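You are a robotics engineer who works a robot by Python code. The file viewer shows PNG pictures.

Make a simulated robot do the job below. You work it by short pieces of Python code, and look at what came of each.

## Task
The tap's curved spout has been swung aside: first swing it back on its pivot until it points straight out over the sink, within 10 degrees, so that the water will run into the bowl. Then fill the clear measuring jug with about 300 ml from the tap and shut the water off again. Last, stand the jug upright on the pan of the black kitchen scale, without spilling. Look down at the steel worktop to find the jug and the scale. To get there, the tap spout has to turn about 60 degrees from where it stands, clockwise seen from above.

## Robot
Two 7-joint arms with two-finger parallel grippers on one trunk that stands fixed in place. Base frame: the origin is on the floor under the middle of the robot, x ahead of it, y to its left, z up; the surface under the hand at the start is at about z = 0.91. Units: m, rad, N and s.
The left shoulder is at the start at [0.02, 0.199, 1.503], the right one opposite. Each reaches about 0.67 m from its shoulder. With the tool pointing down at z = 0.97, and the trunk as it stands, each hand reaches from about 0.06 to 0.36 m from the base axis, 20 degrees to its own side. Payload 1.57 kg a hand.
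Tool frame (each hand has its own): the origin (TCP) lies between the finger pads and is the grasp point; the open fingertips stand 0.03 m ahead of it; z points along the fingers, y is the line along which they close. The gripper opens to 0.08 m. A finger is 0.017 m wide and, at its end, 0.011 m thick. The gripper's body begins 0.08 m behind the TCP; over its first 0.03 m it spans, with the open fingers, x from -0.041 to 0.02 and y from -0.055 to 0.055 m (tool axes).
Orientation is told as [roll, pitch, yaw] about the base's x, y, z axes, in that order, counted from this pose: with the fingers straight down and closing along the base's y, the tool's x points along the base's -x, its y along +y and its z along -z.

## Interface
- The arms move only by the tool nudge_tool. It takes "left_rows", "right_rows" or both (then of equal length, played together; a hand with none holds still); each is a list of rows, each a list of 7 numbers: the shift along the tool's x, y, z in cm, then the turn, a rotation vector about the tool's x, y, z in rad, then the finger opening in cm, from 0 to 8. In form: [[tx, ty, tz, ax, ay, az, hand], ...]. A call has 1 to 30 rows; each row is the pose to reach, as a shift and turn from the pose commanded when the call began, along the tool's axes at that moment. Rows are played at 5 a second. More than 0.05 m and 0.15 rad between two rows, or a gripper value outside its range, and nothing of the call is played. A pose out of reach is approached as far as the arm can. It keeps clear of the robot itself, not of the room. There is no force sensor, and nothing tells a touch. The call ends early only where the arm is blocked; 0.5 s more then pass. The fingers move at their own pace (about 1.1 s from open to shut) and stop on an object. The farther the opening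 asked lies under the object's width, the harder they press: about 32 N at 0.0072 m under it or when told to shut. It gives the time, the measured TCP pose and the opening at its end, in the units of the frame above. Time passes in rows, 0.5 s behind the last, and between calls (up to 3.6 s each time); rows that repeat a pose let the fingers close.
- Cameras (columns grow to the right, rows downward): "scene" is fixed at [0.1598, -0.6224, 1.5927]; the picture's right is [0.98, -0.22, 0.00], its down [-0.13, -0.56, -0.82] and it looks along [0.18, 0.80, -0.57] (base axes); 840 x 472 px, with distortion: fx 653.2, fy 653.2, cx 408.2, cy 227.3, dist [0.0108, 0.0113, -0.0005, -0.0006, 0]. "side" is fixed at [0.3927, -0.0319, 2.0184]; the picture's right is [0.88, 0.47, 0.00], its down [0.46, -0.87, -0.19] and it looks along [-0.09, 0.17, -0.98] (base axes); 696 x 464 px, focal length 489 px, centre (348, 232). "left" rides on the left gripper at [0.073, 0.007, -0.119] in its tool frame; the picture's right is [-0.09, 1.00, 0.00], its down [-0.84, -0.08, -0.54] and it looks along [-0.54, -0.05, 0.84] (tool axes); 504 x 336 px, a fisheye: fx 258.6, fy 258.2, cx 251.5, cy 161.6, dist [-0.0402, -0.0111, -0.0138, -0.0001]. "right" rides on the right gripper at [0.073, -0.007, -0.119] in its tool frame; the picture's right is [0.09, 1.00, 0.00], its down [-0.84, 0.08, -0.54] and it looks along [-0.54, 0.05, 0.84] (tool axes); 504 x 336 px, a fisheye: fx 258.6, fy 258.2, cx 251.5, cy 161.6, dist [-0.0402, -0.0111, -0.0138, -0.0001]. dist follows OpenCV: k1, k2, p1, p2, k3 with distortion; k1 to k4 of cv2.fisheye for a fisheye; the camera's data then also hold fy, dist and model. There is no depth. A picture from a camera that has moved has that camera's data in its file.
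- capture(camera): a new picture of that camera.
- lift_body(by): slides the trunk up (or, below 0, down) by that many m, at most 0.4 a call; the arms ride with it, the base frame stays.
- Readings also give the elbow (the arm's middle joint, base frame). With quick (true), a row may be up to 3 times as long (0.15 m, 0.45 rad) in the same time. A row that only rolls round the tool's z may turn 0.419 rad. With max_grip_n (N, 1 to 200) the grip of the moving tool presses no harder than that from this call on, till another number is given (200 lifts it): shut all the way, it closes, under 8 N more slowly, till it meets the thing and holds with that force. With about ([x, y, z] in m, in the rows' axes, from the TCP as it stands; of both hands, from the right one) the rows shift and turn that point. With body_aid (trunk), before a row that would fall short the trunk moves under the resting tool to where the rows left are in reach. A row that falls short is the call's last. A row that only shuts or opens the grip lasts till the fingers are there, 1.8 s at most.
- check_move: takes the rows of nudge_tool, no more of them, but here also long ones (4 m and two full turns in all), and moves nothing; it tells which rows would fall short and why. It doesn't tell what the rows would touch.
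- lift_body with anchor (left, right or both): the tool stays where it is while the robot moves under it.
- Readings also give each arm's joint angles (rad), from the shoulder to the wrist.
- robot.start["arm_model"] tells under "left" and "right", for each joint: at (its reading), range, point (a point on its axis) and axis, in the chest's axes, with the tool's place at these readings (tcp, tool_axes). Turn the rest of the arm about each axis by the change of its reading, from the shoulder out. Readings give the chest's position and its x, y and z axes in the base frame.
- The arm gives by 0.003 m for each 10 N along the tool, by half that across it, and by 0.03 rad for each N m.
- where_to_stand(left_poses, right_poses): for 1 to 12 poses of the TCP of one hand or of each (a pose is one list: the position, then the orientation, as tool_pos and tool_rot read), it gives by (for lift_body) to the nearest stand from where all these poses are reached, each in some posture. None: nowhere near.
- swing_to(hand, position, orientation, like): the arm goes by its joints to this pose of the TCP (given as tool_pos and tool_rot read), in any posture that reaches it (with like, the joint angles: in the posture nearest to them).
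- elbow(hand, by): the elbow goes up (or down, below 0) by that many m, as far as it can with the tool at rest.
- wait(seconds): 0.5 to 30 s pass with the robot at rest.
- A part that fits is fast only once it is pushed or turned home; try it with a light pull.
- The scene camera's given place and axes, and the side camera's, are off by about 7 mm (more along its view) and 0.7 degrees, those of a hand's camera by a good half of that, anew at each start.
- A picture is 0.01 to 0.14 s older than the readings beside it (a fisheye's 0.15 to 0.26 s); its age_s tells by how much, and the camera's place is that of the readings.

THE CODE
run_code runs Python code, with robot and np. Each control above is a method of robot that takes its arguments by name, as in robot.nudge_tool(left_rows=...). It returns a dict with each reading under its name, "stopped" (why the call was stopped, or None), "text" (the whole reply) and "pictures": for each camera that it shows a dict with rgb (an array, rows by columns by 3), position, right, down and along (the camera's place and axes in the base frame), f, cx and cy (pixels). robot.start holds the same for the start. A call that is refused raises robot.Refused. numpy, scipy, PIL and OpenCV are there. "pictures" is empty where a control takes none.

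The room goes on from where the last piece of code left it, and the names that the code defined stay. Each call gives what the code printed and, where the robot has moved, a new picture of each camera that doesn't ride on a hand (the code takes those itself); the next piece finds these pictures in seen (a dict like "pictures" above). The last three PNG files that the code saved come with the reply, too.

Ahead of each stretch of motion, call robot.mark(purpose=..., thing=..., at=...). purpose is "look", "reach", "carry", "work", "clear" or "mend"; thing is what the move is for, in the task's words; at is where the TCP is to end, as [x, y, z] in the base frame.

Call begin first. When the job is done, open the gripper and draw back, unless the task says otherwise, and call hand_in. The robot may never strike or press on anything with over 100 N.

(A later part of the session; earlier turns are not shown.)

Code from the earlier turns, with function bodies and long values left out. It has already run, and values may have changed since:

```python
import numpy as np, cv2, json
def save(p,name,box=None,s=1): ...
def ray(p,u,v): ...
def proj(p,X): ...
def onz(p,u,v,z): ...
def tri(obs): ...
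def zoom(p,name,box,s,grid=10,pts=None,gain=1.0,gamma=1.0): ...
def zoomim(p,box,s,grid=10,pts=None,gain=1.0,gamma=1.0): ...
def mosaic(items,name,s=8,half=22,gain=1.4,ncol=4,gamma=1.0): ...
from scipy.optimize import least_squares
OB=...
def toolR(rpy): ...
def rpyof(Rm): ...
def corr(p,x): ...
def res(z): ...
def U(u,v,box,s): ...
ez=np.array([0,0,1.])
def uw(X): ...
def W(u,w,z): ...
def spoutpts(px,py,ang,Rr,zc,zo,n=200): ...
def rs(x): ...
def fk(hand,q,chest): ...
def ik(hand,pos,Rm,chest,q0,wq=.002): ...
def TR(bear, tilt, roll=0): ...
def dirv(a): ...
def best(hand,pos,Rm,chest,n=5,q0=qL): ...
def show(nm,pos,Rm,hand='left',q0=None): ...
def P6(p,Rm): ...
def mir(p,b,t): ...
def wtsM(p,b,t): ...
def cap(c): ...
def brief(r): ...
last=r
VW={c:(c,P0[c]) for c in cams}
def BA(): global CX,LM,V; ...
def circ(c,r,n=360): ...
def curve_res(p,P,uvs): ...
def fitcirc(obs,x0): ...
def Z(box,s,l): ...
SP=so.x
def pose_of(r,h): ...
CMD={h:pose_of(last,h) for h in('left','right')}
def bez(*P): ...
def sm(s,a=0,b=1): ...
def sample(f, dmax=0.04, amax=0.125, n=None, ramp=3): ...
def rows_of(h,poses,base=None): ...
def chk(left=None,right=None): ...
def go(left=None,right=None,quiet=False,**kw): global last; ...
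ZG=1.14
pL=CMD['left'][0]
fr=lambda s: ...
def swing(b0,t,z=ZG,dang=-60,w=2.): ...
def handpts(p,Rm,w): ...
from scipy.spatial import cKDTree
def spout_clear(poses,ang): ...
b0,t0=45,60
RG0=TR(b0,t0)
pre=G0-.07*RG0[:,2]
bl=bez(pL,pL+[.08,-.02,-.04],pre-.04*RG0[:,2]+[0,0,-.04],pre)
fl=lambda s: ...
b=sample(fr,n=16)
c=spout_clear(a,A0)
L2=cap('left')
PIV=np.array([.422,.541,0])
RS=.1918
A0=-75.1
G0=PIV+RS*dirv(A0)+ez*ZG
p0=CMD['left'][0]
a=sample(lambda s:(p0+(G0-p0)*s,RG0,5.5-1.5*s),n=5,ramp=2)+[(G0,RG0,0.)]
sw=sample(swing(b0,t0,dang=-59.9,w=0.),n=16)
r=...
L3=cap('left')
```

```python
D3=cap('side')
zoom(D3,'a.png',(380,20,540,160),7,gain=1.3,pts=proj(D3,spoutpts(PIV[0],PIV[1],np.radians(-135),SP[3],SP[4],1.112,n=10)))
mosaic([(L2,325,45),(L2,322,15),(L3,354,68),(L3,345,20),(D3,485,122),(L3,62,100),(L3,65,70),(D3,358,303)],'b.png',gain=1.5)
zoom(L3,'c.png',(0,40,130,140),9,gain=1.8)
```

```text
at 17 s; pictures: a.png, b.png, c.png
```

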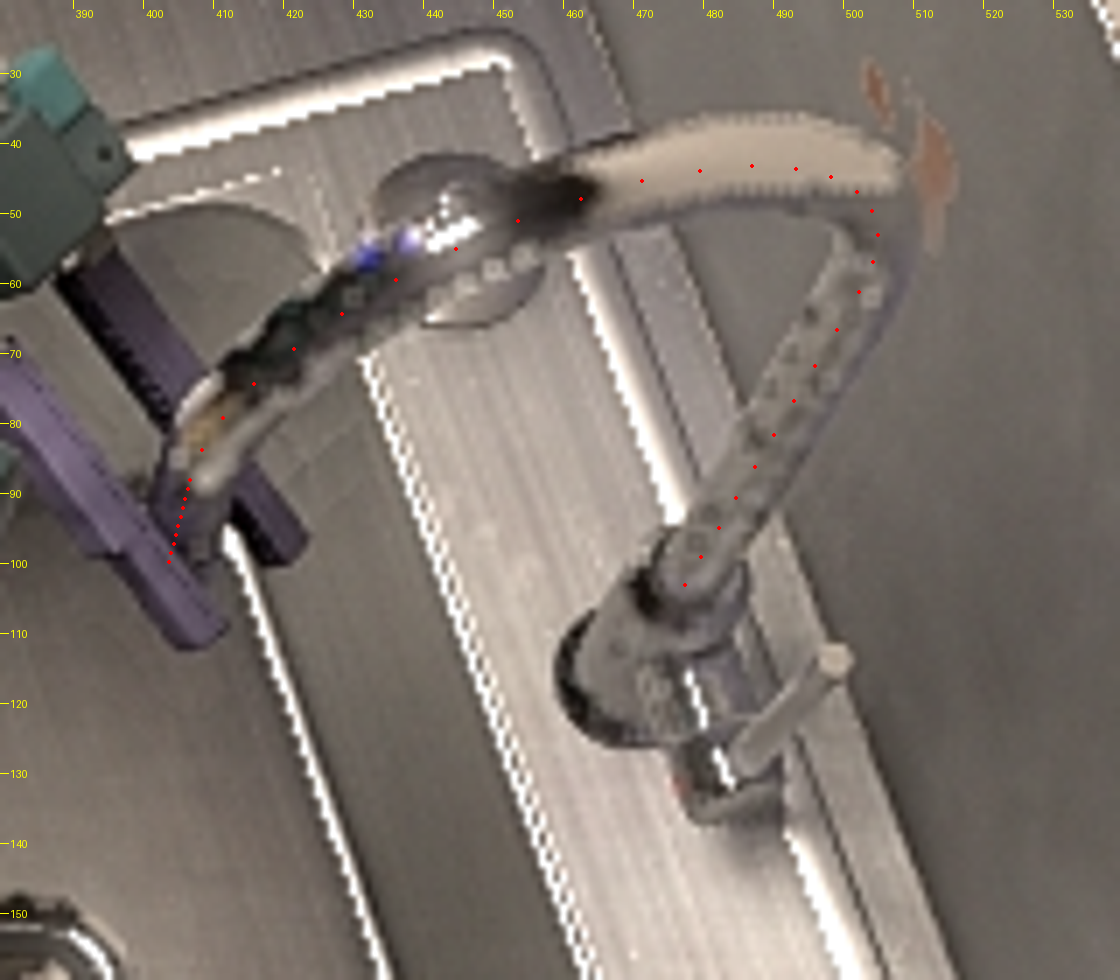

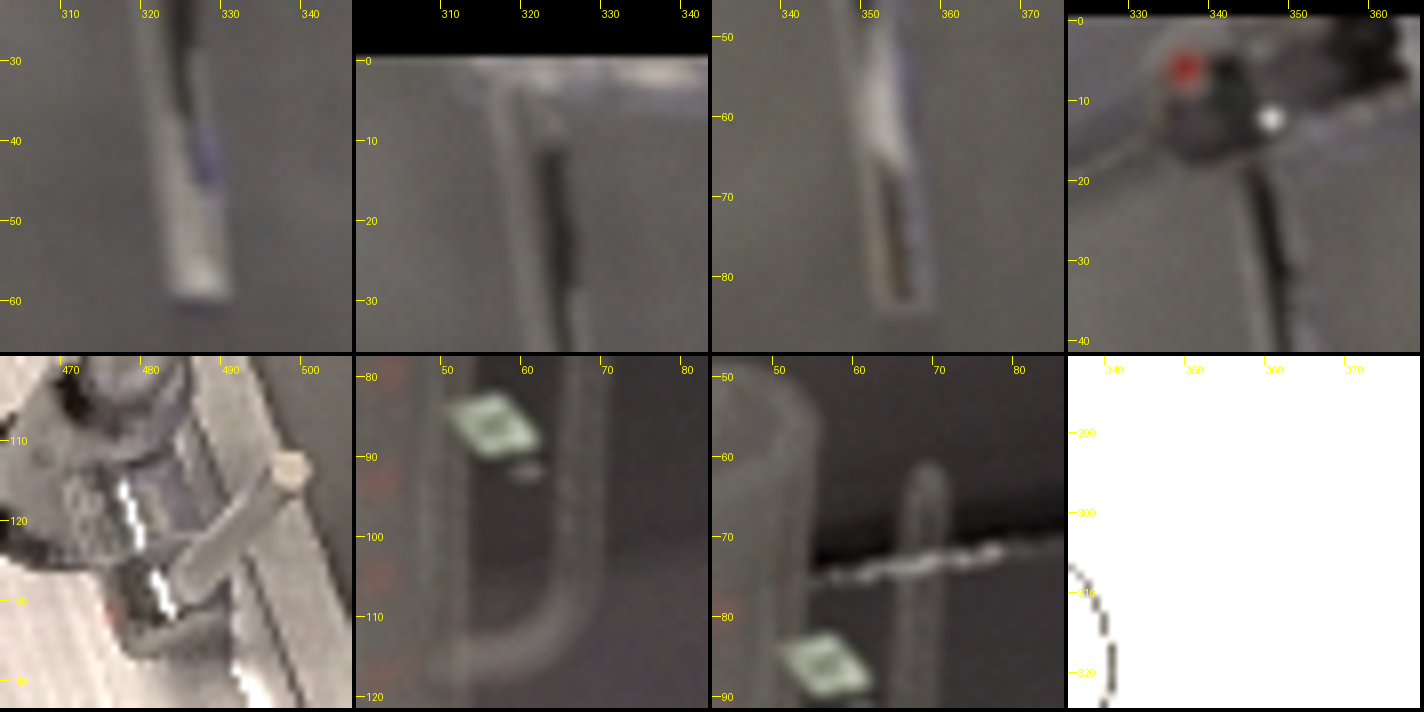

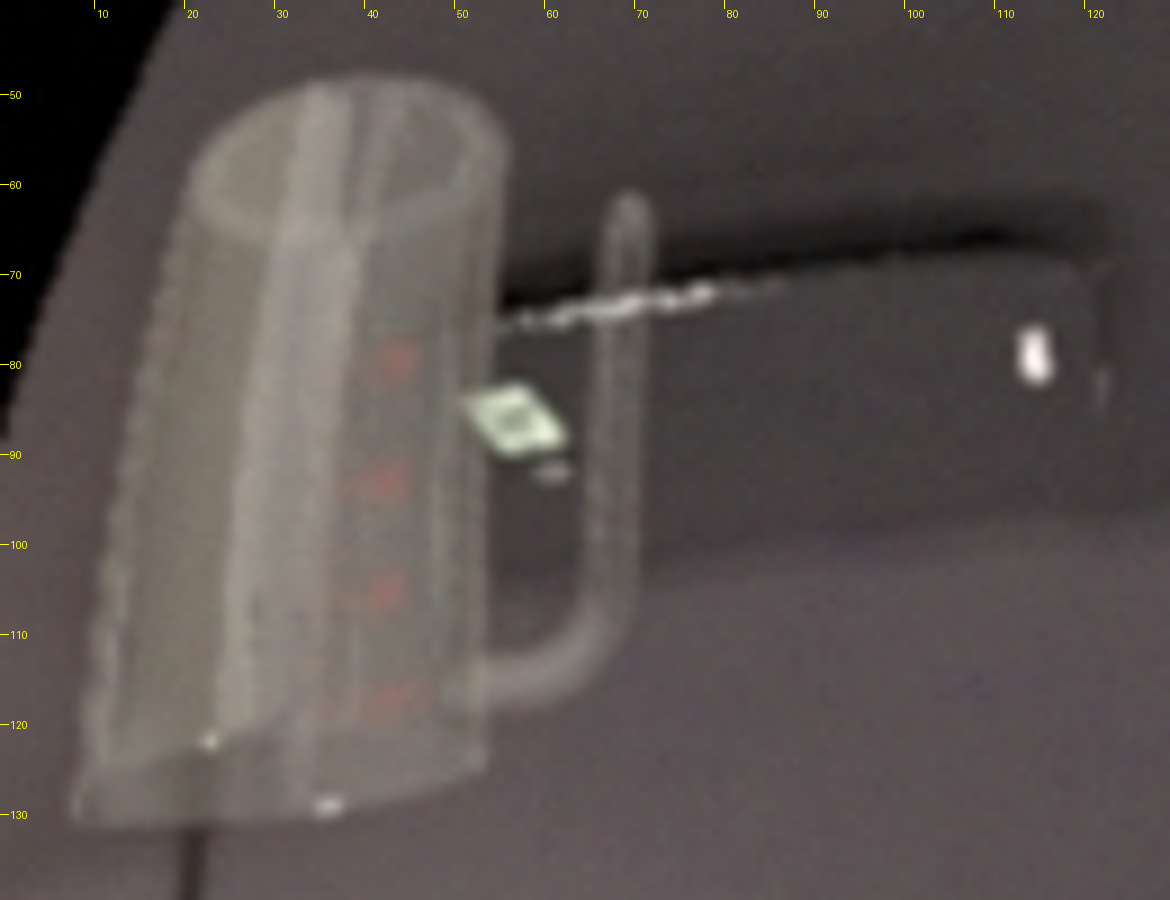

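```python
VW['L2']=('left',L2['raw']); VW['L3']=('left',L3['raw'])
OB['levtip'].update(L2=(327.6,59.8),L3=(355.7,84.3),side=(498.6,113.6))
OB['reddot'].update(L3=(337.1,5.9),side=(476.6,131.5))
OB['logo'].update(L3=(114.7,78.9)); OB['T'].update(L3=(60.8,91.8))
OB['m400'].update(L3=(43,79.5)); OB['m600'].update(L3=(42,93)); OB['m800'].update(L3=(41.7,105.3))
OB['m1000']={'L3':(43,117.3),'L1':(19.5,210),'R1':(140.5,131),'left':(67,151)}
OB['stain'].update(L3=(484.3,84.3),L2=(407.7,83.8)); OB['stain2'].update(L3=(468,67.8),L2=(395.8,70.6))
OB['hbot']={'L3':(69.6,61.7),'L1':(69.5,183.5),'left':(115.2,129.3),'scene':(471.7,328.5)}
BA()
S,D,L,R,L1c,R1c,L2c,L3c=[V[k] for k in['scene','side','left','right','L1','R1','L2','L3']]
# lever axis line fit
def linefit(obs,z0,z1,x0):
    def f(x):
        P=np.linspace([x[0],x[1],z0],[x[2],x[3],z1],200); return np.concatenate([curve_res(p,P,u) for p,u in obs])
    s=least_squares(f,x0,x_scale=.01,diff_step=1e-4); print(s.x,uw([*s.x[:2],z0]),uw([*s.x[2:],z1]),np.round(s.fun,1)); return s.x
lv=linefit([(S,[(432.3,108),(430.7,125),(429.2,142)]),(D,[(498.6,113.6),(486,126)]),(L2c,[(327.5,58),(324,30),(321,10)]),(L3c,[(355.6,83),(352.6,60),(349.3,36),(346.3,20)]),(R1c,[(489.5,211),(475,187)])],.96,1.065,[.463,.498,.468,.493])
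hb=linefit([(S,[(471.5,320),(472.8,295)]),(D,[(364,301)]),(L3c,[(69.4,66),(68.3,85),(67.3,103)]),(L1c,[(67.5,187),(58,202),(52,212)]),(R1c,[(239.7,118),(238.7,132)]),(L,[(112.5,133),(102,147)])],.935,1.015,[.403,.023,.403,.023])
JC=np.array([.343,-.0515,0]); print('handle dir',np.degrees(np.arctan2(hb[3]-JC[1],hb[2]-JC[0])),np.hypot(hb[3]-JC[1],hb[2]-JC[0]),np.hypot(hb[1]-JC[1],hb[0]-JC[0]))
```

```text
{'scene': array([-0.0041, -0.0025, -0.0033, -0.002 ,  0.0088,  0.0035]), 'side': array([ 0.0005, -0.0001, -0.0015, -0.0077,  0.0003, -0.0057]), 'left': array([ 0.0039,  0.0003, -0.0048,  0.0004,  0.0047, -0.004 ]), 'right': array([-0.0012,  0.0015,  0.0035,  0.0041, -0.0007, -0.0024])} 37.009531779635935 3.0903729844890413
drain [0.2757 0.3936 0.7363] [-0.0834  0.4732  0.7363]
plug [0.2958 0.656  0.9301] [-0.2547  0.673   0.9301]
stain [0.4006 0.6599 1.0771] [-0.1834  0.7499  1.0771]
stain2 [0.4172 0.6443 1.0549] [-0.1606  0.7506  1.0549]
logo [ 0.6011 -0.0485  0.924 ] [0.4594 0.3907 0.924 ]
T [ 0.5155 -0.2118  0.9277] [0.5143 0.2148 0.9277]
d1 [ 0.4629 -0.1436  0.9252] [0.4288 0.2258 0.9252]
d2 [ 0.5066 -0.1868  0.9251] [0.4903 0.2261 0.9251]
d3 [ 0.4884 -0.2045  0.9256] [0.4899 0.2007 0.9256]
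d4 [ 0.4448 -0.1608  0.9262] [0.4282 0.2009 0.9262]
sponge [0.6227 0.2273 0.9361] [0.2796 0.6011 0.9361]
tapbase [0.4208 0.5407 0.9089] [-0.0848  0.6799  0.9089]
reddot [0.4508 0.4867 0.96  ] [-0.0253  0.6629  0.96  ]
m400 [ 0.386  -0.0809  0.9451] [0.3301 0.2157 0.9451]
m600 [ 0.3875 -0.0819  0.976 ] [0.3319 0.216  0.976 ]
m800 [ 0.3899 -0.082   1.0038] [0.3337 0.2177 1.0038]
levtip [0.4683 0.4927 1.0654] [-0.0173  0.6795  1.0654]
m1000 [ 0.3924 -0.0783  1.0306] [0.3329 0.2221 1.0306]
hbot [0.4016 0.0212 0.9366] [0.269  0.299  0.9366]
[0.4628 0.4962 0.4682 0.4926] [-0.0236  0.6782  0.96  ] [-0.0173  0.6794  1.065 ] [-0.1 -0.  -0.1 -0.   1.   0.2 -0.2 -0.4  0.1 -0.2  0.2  0.1 -0.1 -0.2]
[0.4014 0.021  0.403  0.0238] [0.269  0.2987 0.935 ] [0.2682 0.3018 1.015 ] [-0.2  0.7 -0.1  0.6  0.9  0.4 -0.4 -0.2 -0.2  0.2 -0.5 -0.4  0.2]
handle dir 51.42088621003685 0.09629135346429006 0.09308272910592226
at 17 s; pictures: none, as the robot has not moved
```

```python
from scipy.interpolate import PchipInterpolator, CubicSpline
def spline(keys):
    # keys: (x,y,z,bearing,tilt,width)
    K=np.array(keys,float); d=np.maximum(np.linalg.norm(np.diff(K[:,:3],axis=0),axis=1)/.04,np.linalg.norm(np.radians(np.diff(K[:,3:5],axis=0)),axis=1)/.125)
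    t=np.r_[0,np.cumsum(d)]/d.sum(); c=PchipInterpolator(t,K)
    def f(s):
        k=c(s); return k[:3],TR(k[3],k[4]),float(np.clip(k[5],0,8))
    return f
def simq(poses,q,ch,hand='left'):
    out=[]
    for p,Rm,w in poses:
        q,e,a=ik(hand,p,Rm,ch,q,wq=.004); out.append((q,e,fk(hand,q,ch)[2]))
    return out
def arm_clear(sim,ang=-135):
    T=cKDTree(spoutpts(PIV[0],PIV[1],np.radians(ang),SP[3],SP[4],1.112))
    return np.round([T.query(np.r_[np.linspace(p[1],p[3],10),np.linspace(p[3],p[5],10)])[0].min()-.013 for q,e,p in sim],3)
H0=np.array([.4027,.0231,.995]); HB=51.4-180
p0,R0=CMD['left']; back=p0-.06*R0[:,2]
rel=[(p0,R0,5.0)]
f=spline([[*p0,-14.9,60,5],[*back,-20,60,5],[.20,.355,1.135,-48,50,5],[.27,.20,1.10,-75,28,5],[.37,.07,1.095,-112,6,5],[H0[0],H0[1],1.09,HB,0,5]])
a=sample(f,dmax=.042,amax=.135,ramp=2); print(len(a))
print(spout_clear(a,-135))
ch=np.array(last['chest position']); sim=simq(a,np.array(last['left_joint angles']),ch); print(arm_clear(sim)); print(np.round([s[1] for s in sim],3)); print(sim[-1][0])
chk(rel+a+[(H0,TR(HB,0),5.)])
```

```text
20
[0.011 0.013 0.018 0.019 0.026 0.043 0.054 0.047 0.046 0.053 0.045 0.071 0.106 0.138 0.174 0.212 0.25  0.286 0.314 0.328]
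[0.193 0.224 0.243 0.241 0.23  0.214 0.189 0.155 0.129 0.121 0.134 0.146 0.158 0.17  0.183 0.184 0.184 0.185 0.185 0.185]
[0.    0.    0.    0.    0.    0.    0.    0.    0.    0.    0.    0.    0.    0.    0.    0.019 0.037 0.054 0.066 0.072]
[-1.1119  2.5256  1.0781  1.869   1.8314 -0.9548 -1.1107]
every row is in reach
at 17 s; pictures: scene, side
```

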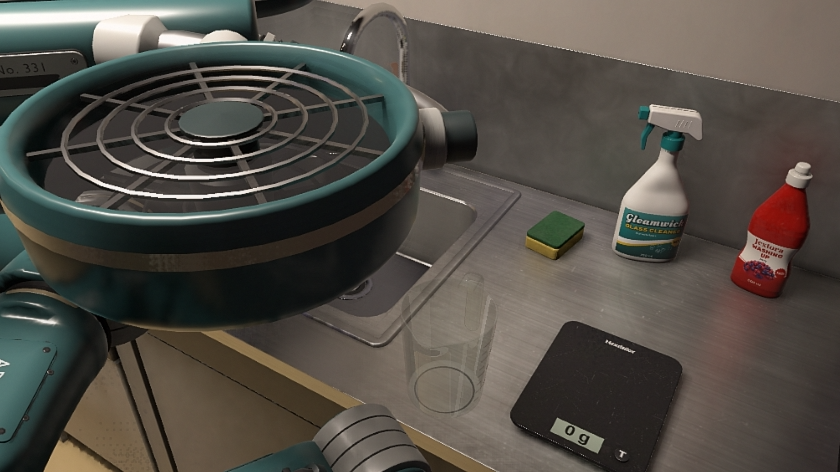

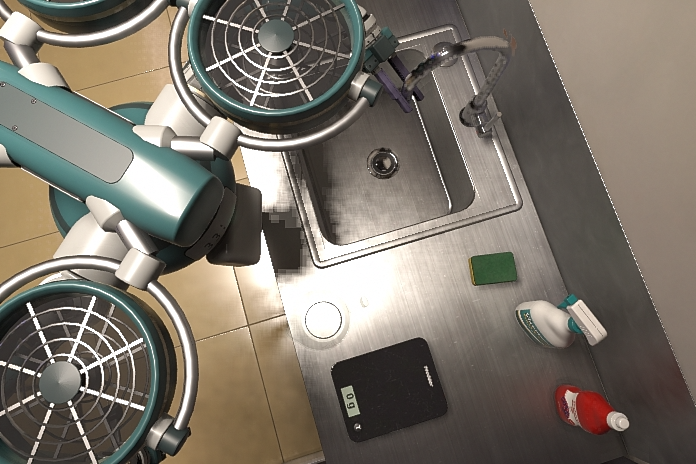

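```python
robot.mark(purpose='clear',thing='tap spout',at=[float(x) for x in p0])
r=go(rel)
robot.mark(purpose='reach',thing='measuring jug',at=[float(x) for x in H0])
r=go(a)
L4=cap('left')
def jugpts(C,z0,h,n=24):
    C=np.array([C[0],C[1],0]); d=dirv(h); t=dirv(h+90)
    P=[circ(C+ez*(z0+.145),.0596,n),circ(C+ez*(z0+.005),.0486,n)]
    for s in(-1,1):
        P.append([C+.0955*d+s*.012*t+ez*(z0+z) for z in np.linspace(.035,.115,6)])
        P.append([C+r_*d+s*.012*t+ez*(z0+.131) for r_ in (.06,.07,.08)])
    return np.concatenate(P)
zoom(L4,'l.png',(0,0,504,336),2.5,grid=20,gain=1.4,pts=proj(L4,jugpts(JC,.905,51.4)))
```

```text
left t 18.3 pos [0.2875 0.4035 1.1405] err mm [ 1.1 -1.9  0.5] rot err [ 0.001  0.002 -0.005] w 0.0498 q [-0.688, 0.723, 1.143, 2.122, 1.618, -1.141, -0.515] elb [-0.0753, 0.3732, 1.1533]
left t 24.1 pos [0.4041 0.023  1.09  ] err mm [ 1.4 -0.1  0. ] rot err [ 0.006 -0.001  0.005] w 0.0498 q [1.454, 0.061, -1.288, 1.073, 1.328, -1.758, -1.269] elb [0.2596, 0.1915, 1.2657]
at 24 s; pictures: scene, side, l.png
```

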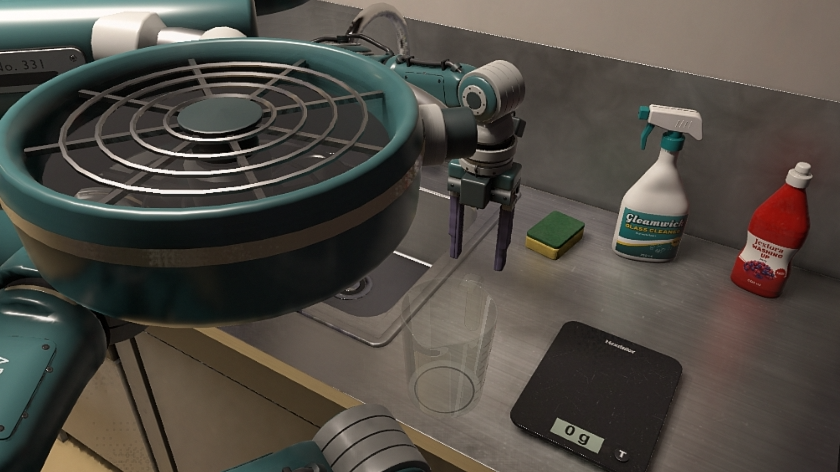

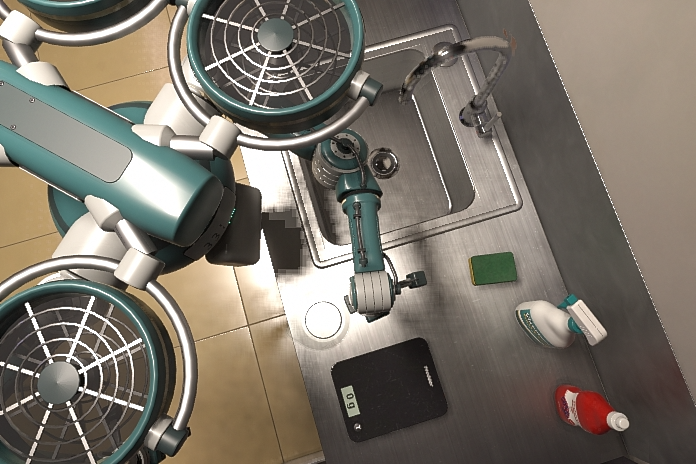

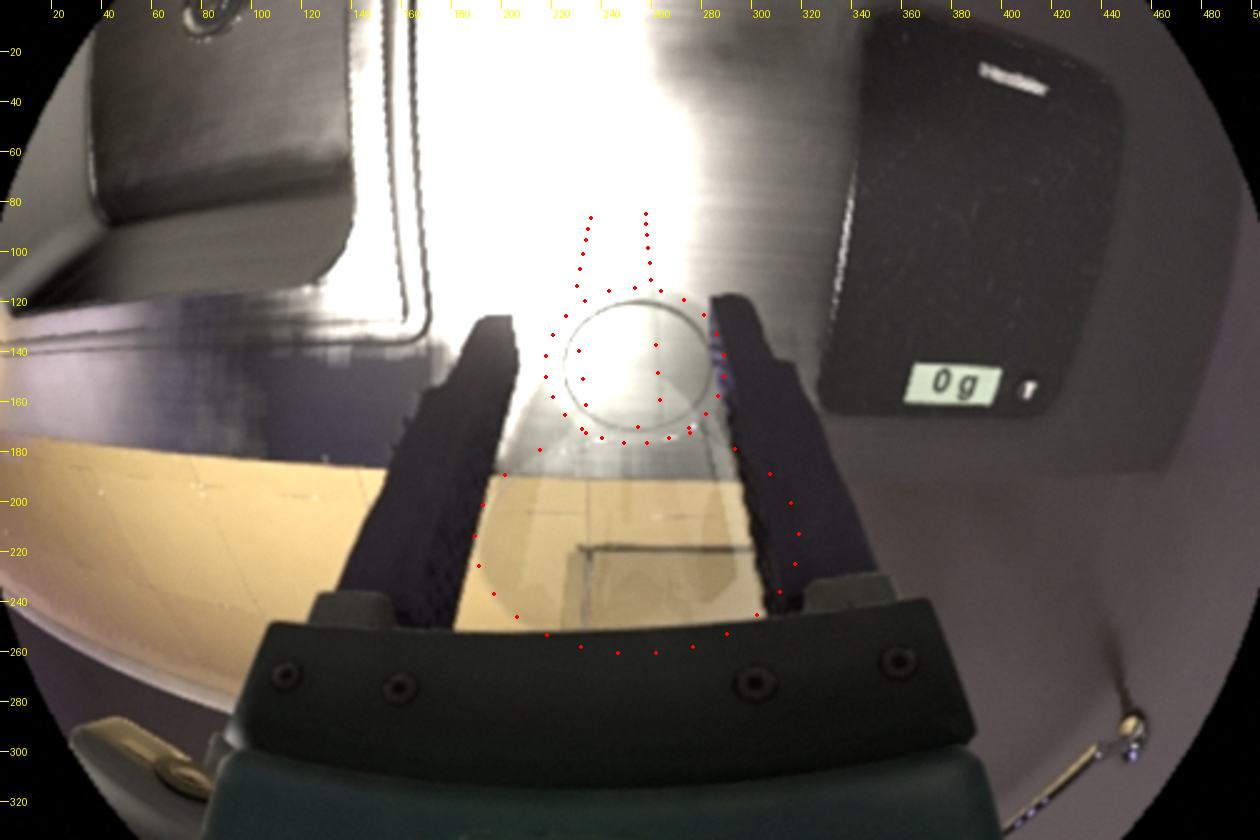

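```python
zoom(L4,'l.png',(190,60,310,200),7,gain=1.0,gamma=2.5,pts=proj(L4,jugpts(JC,.905,51.4)))
OUT=PIV+RS*dirv(-135); OUT=np.array([.2865,.4045,0])
DH=.0955; HZ=.09   # TCP offset from jug axis and height above jug foot
def jugpose(C,z0,h,tilt=0,w=0.): return np.array([C[0],C[1],0])+DH*dirv(h)+ez*(z0+HZ),TR(h-180,tilt),w
def jspline(keys,tilt=0):
    K=np.array(keys,float); d=np.maximum(np.linalg.norm(np.diff(K[:,:3],axis=0),axis=1)/.04,np.abs(np.radians(np.diff(K[:,3])))/.125)
    t=np.r_[0,np.cumsum(d)]/d.sum(); c=PchipInterpolator(t,K)
    def f(s): k=c(s); return jugpose(k[:2],k[2],k[3],tilt)
    return f
HS=185
keys=[[JC[0],JC[1],.905,51.4],[JC[0],JC[1]+.003,.94,52],[.325,.12,.95,105],[.275,.30,.945,160],[.255,.375,.89,180],[.27,.40,.80,HS],[OUT[0],OUT[1],.755,HS]]
car=sample(jspline(keys),dmax=.04,amax=.125,ramp=2); print(len(car))
print(spout_clear(car,-135))
chk([(H0,TR(HB,0),5.)]+car+[jugpose(OUT,.735,HS)])
```

```text
24
[0.327 0.309 0.268 0.229 0.193 0.161 0.133 0.11  0.085 0.064 0.057 0.066 0.064 0.059 0.057 0.047 0.043 0.051 0.066 0.071 0.065 0.056 0.047 0.043]
every row is in reach
at 24 s; pictures: scene, side, l.png
```

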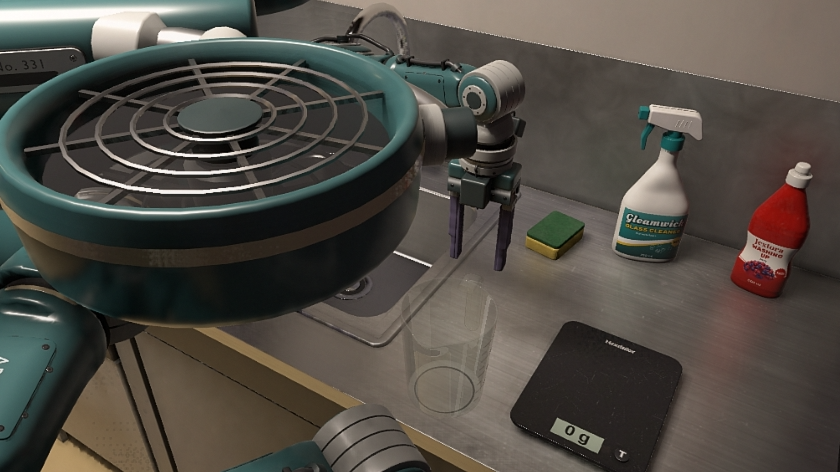

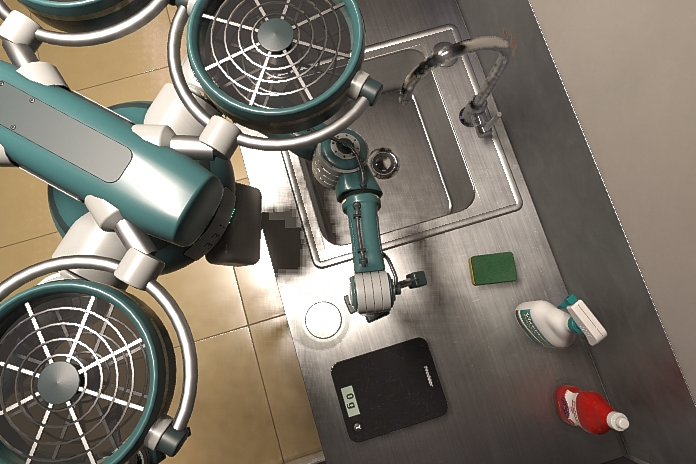

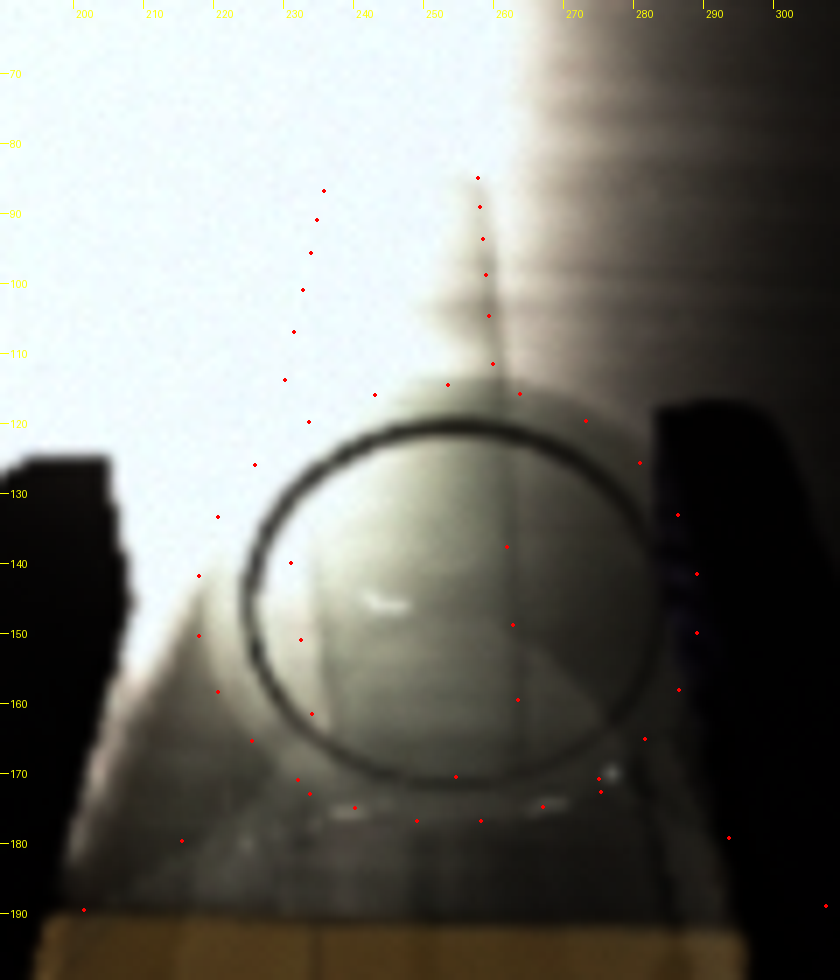

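```python
RH=TR(HB,0); H0=np.array([.4027,.0231,.995])+.0012*RH[:,1]
p0=CMD['left'][0]
a=sample(lambda s:(p0+(H0-p0)*s,RH,5-1.*s),n=6,ramp=2)+[(H0,RH,0.)]
r=go(a,max_grip_n=200)
L5=cap('left'); S5=cap('scene')
zoom(L5,'l.png',(100,0,420,336),3,grid=20,gain=1.0,pts=proj(L5,jugpts(JC,.905,51.4)))
zoom(S5,'s.png',(385,220,545,430),5,gain=1.5,pts=proj(S5,jugpts(JC,.905,51.4)))
```

```text
left t 26.6 pos [0.4026 0.0209 0.9953] err mm [-1.  -1.5  0.3] rot err [ 0.005 -0.003 -0.005] w 0.0219 q [1.258, 0.03, -1.37, 0.983, 1.203, -1.553, -1.325] elb [0.2483, 0.1776, 1.2221]
at 27 s; pictures: scene, side, l.png, s.png
```

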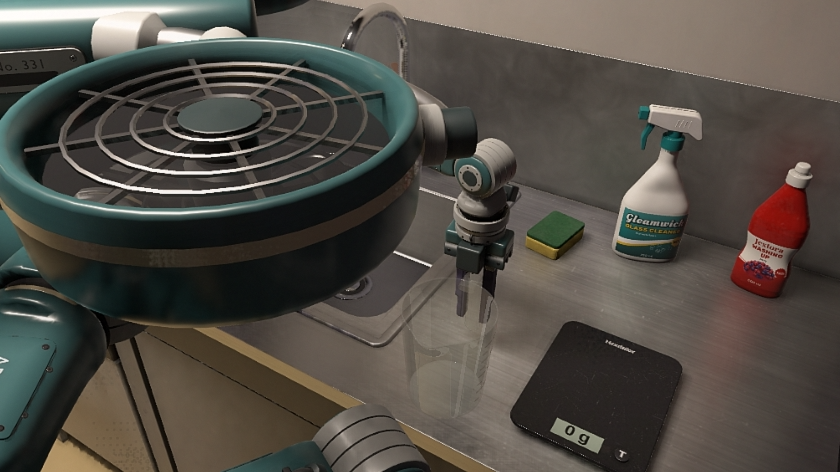

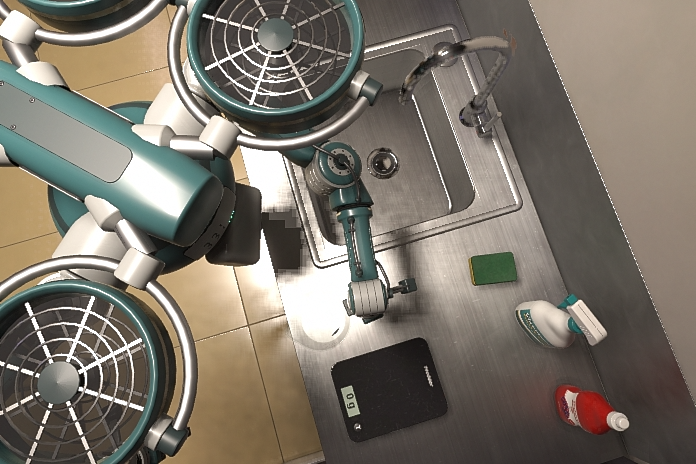

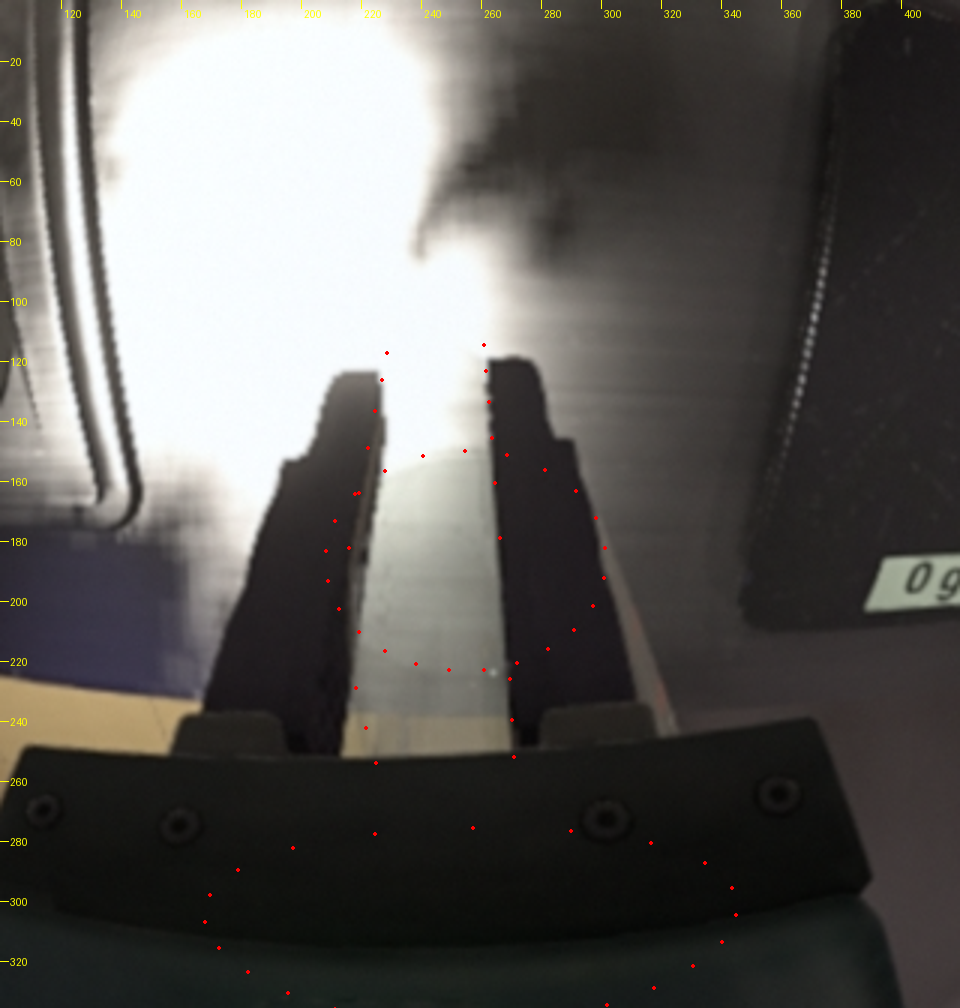

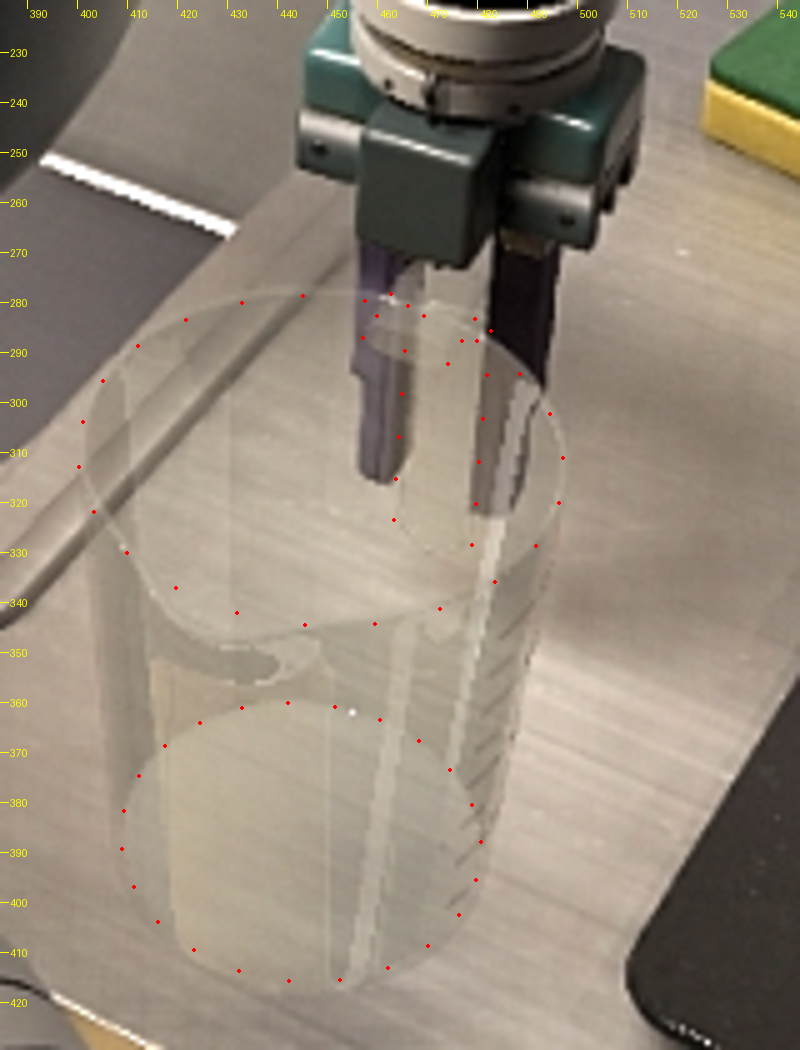

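```python
robot.mark(purpose='carry',thing='measuring jug',at=[float(x) for x in jugpose(OUT,.737,HS)[0]])
r=go(car)
L6=cap('left'); D6=cap('side')
zoom(L6,'l.png',(100,0,420,336),3,grid=20,gain=1.2,pts=proj(L6,jugpts(OUT,.755,HS)))
zoom(D6,'s.png',(320,90,460,220),7,gain=1.3,pts=proj(D6,jugpts(OUT,.755,HS)))
```

```text
left t 31.9 pos [0.1885 0.394  0.8433] err mm [-2.9 -2.2 -1.7] rot err [-0.     0.002 -0.003] w 0.0219 q [0.726, 1.4, -1.672, 1.682, 1.222, -0.677, 0.543] elb [0.0603, 0.432, 1.2309]
at 32 s; pictures: scene, side, l.png, s.png
```

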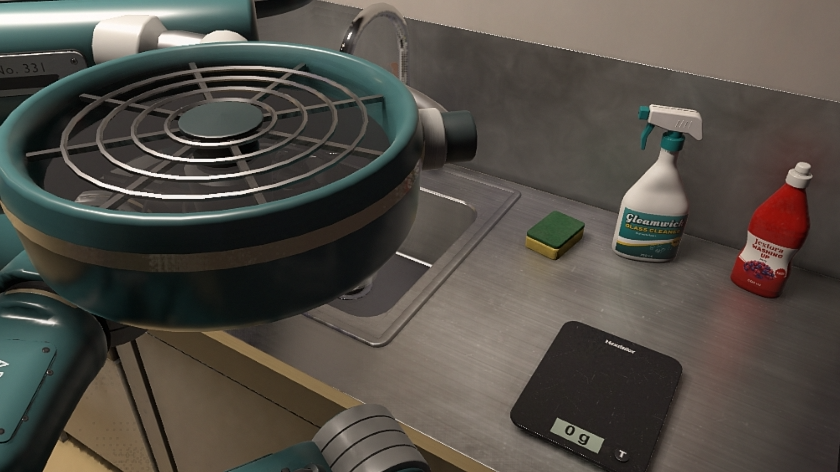

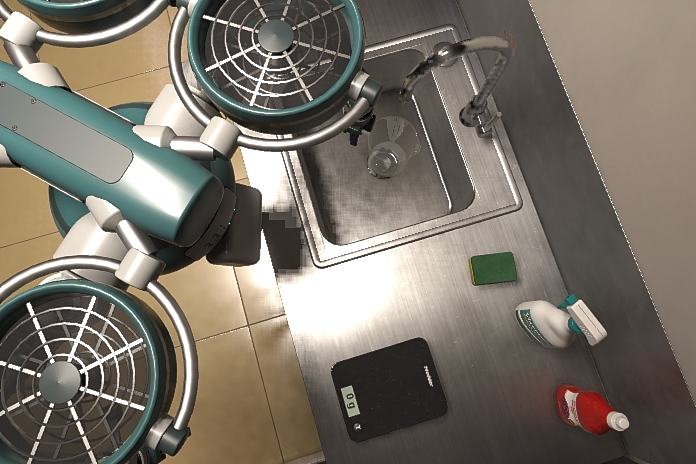

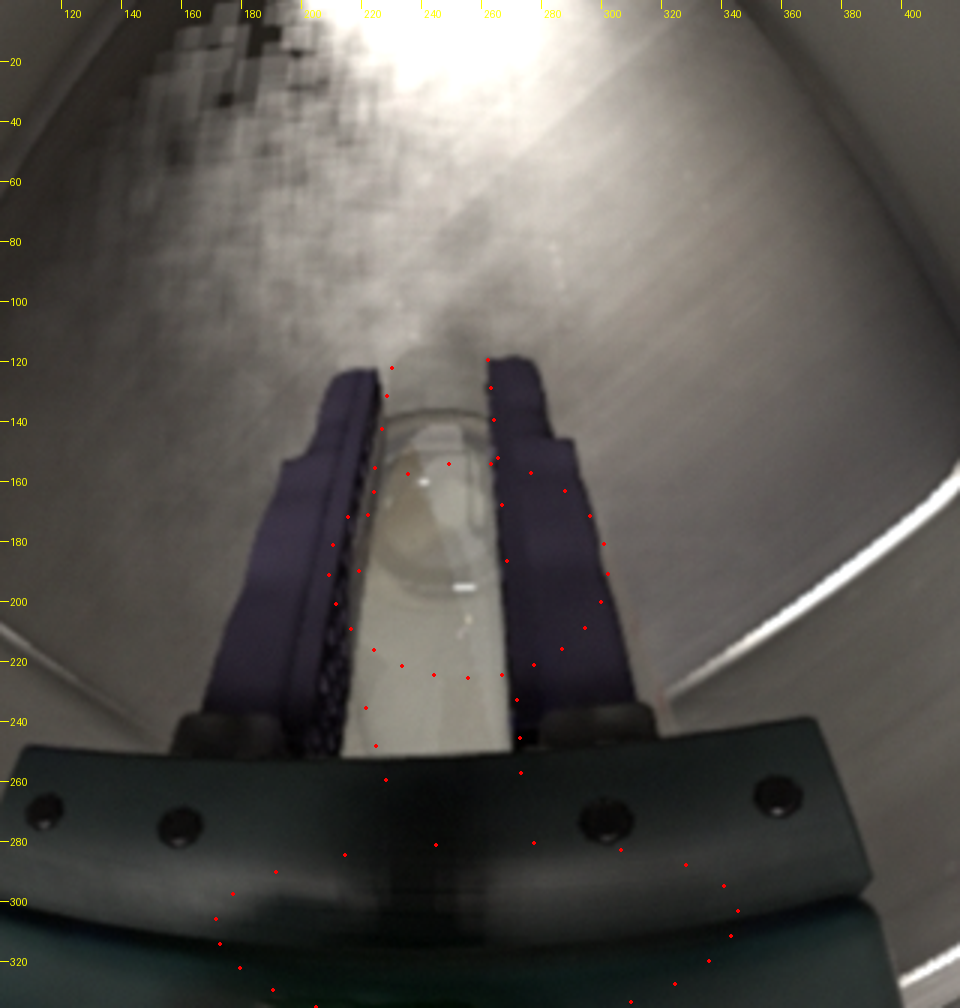

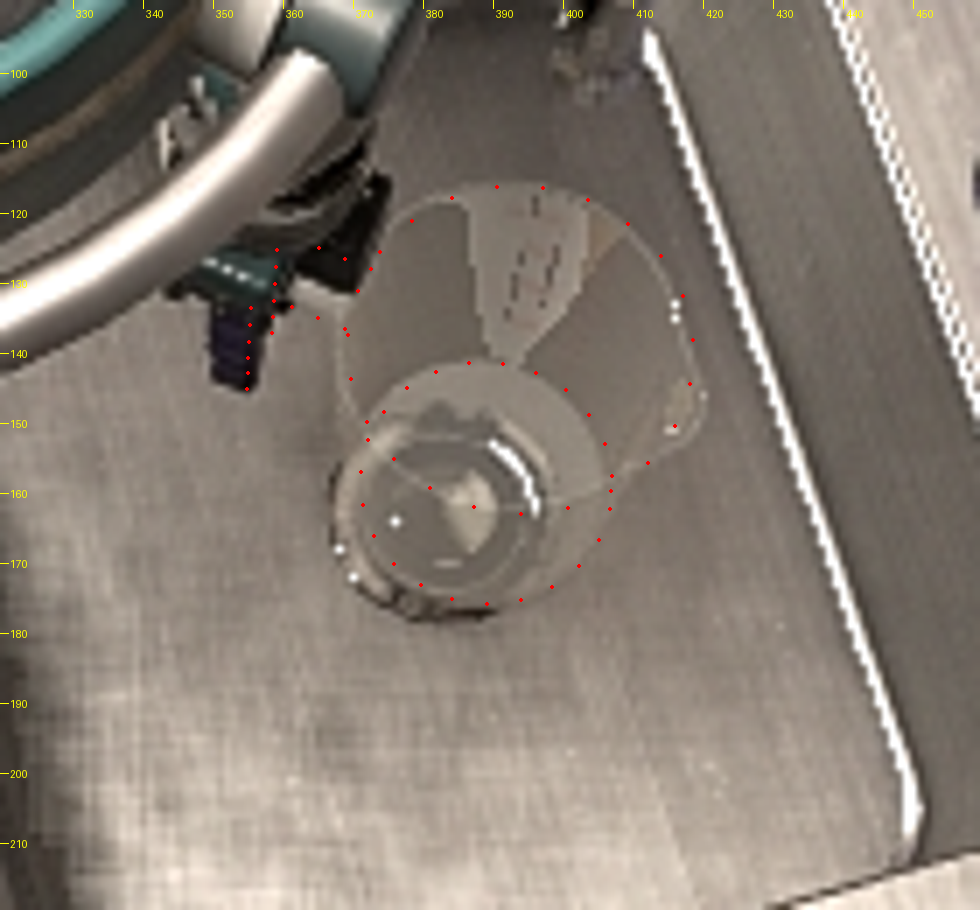

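```python
a=[jugpose(OUT,z,HS) for z in(.749,.743,.739,.7365,.735)]
r=go(a)
L7=cap('left'); D7=cap('side')
zoom(L7,'l.png',(180,90,320,260),6,grid=20,gain=1.3,pts=proj(L7,jugpts(OUT,.735,HS)))
zoom(D7,'s.png',(320,90,460,220),7,gain=1.3,pts=proj(D7,jugpts(OUT,.735,HS)))
```

```text
left t 33.2 pos [0.1909 0.3952 0.8265] err mm [-0.5 -1.   1.5] rot err [-0.     0.004 -0.003] w 0.0219 q [0.695, 1.332, -1.681, 1.581, 1.243, -0.628, 0.515] elb [0.0711, 0.4264, 1.2169]
at 33 s; pictures: scene, side, l.png, s.png
```

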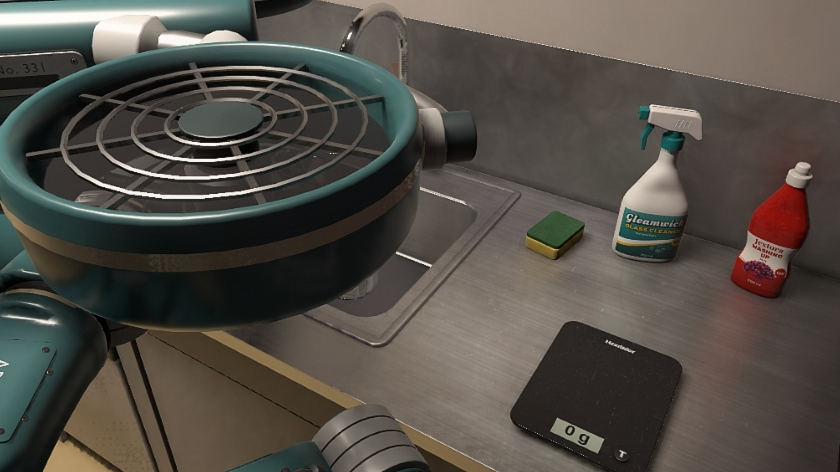

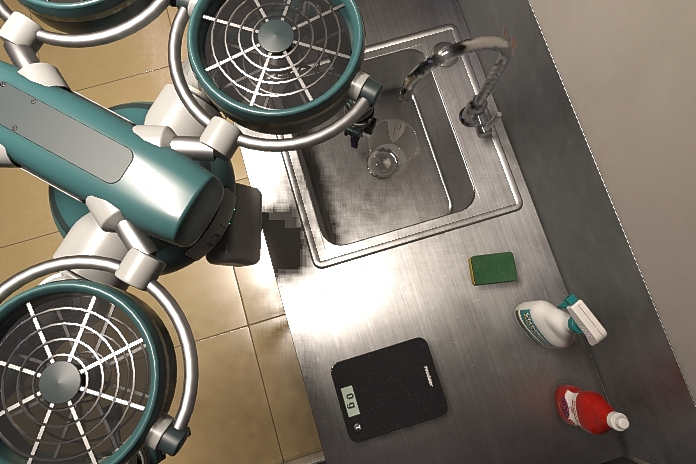

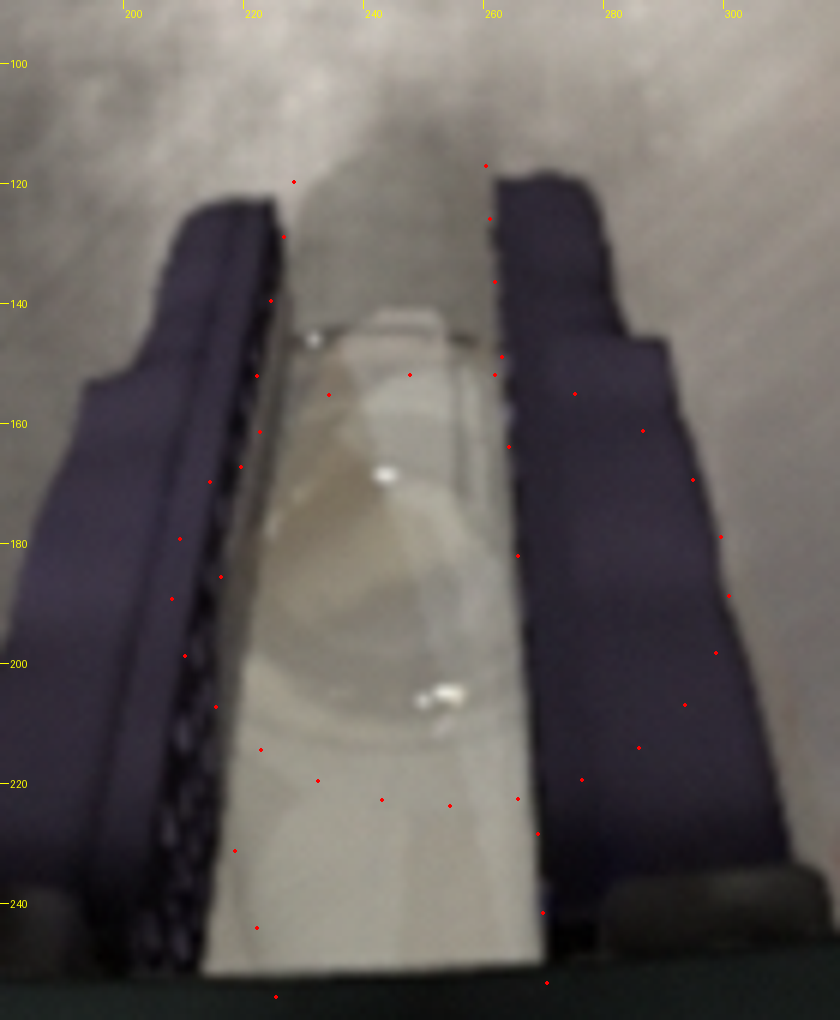

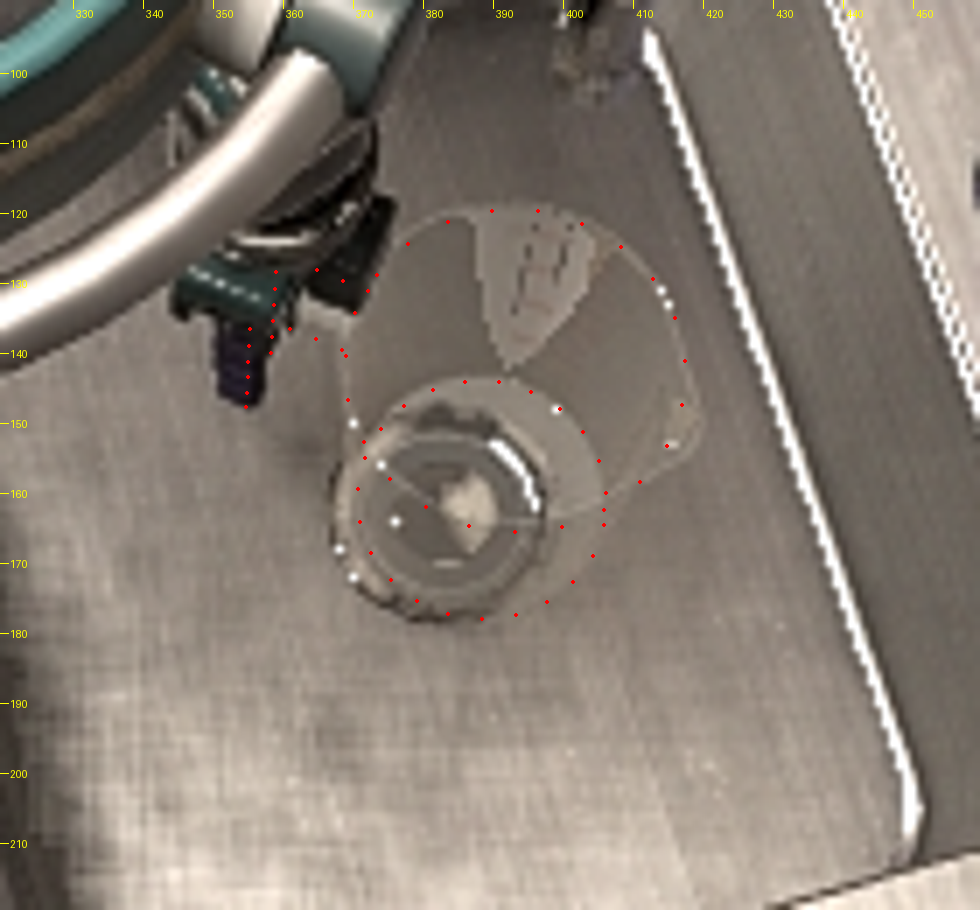

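```python
a=[jugpose(OUT,z,HS) for z in(.733,.7315)]
r=go(a); print(r['chest position'])
L8=cap('left')
zoom(L8,'l.png',(180,90,320,260),6,grid=20,gain=1.3,pts=proj(L8,jugpts(OUT,.7315,HS)))
```

```text
left t 33.7 pos [0.1915 0.395  0.8246] err mm [ 0.1 -1.2  3.1] rot err [-0.001 -0.001 -0.005] w 0.0219 q [0.689, 1.33, -1.682, 1.581, 1.234, -0.618, 0.52] elb [0.0711, 0.4264, 1.2169]
[-0.0007, -0.0002, 1.2849]
at 34 s; pictures: scene, side, l.png
```

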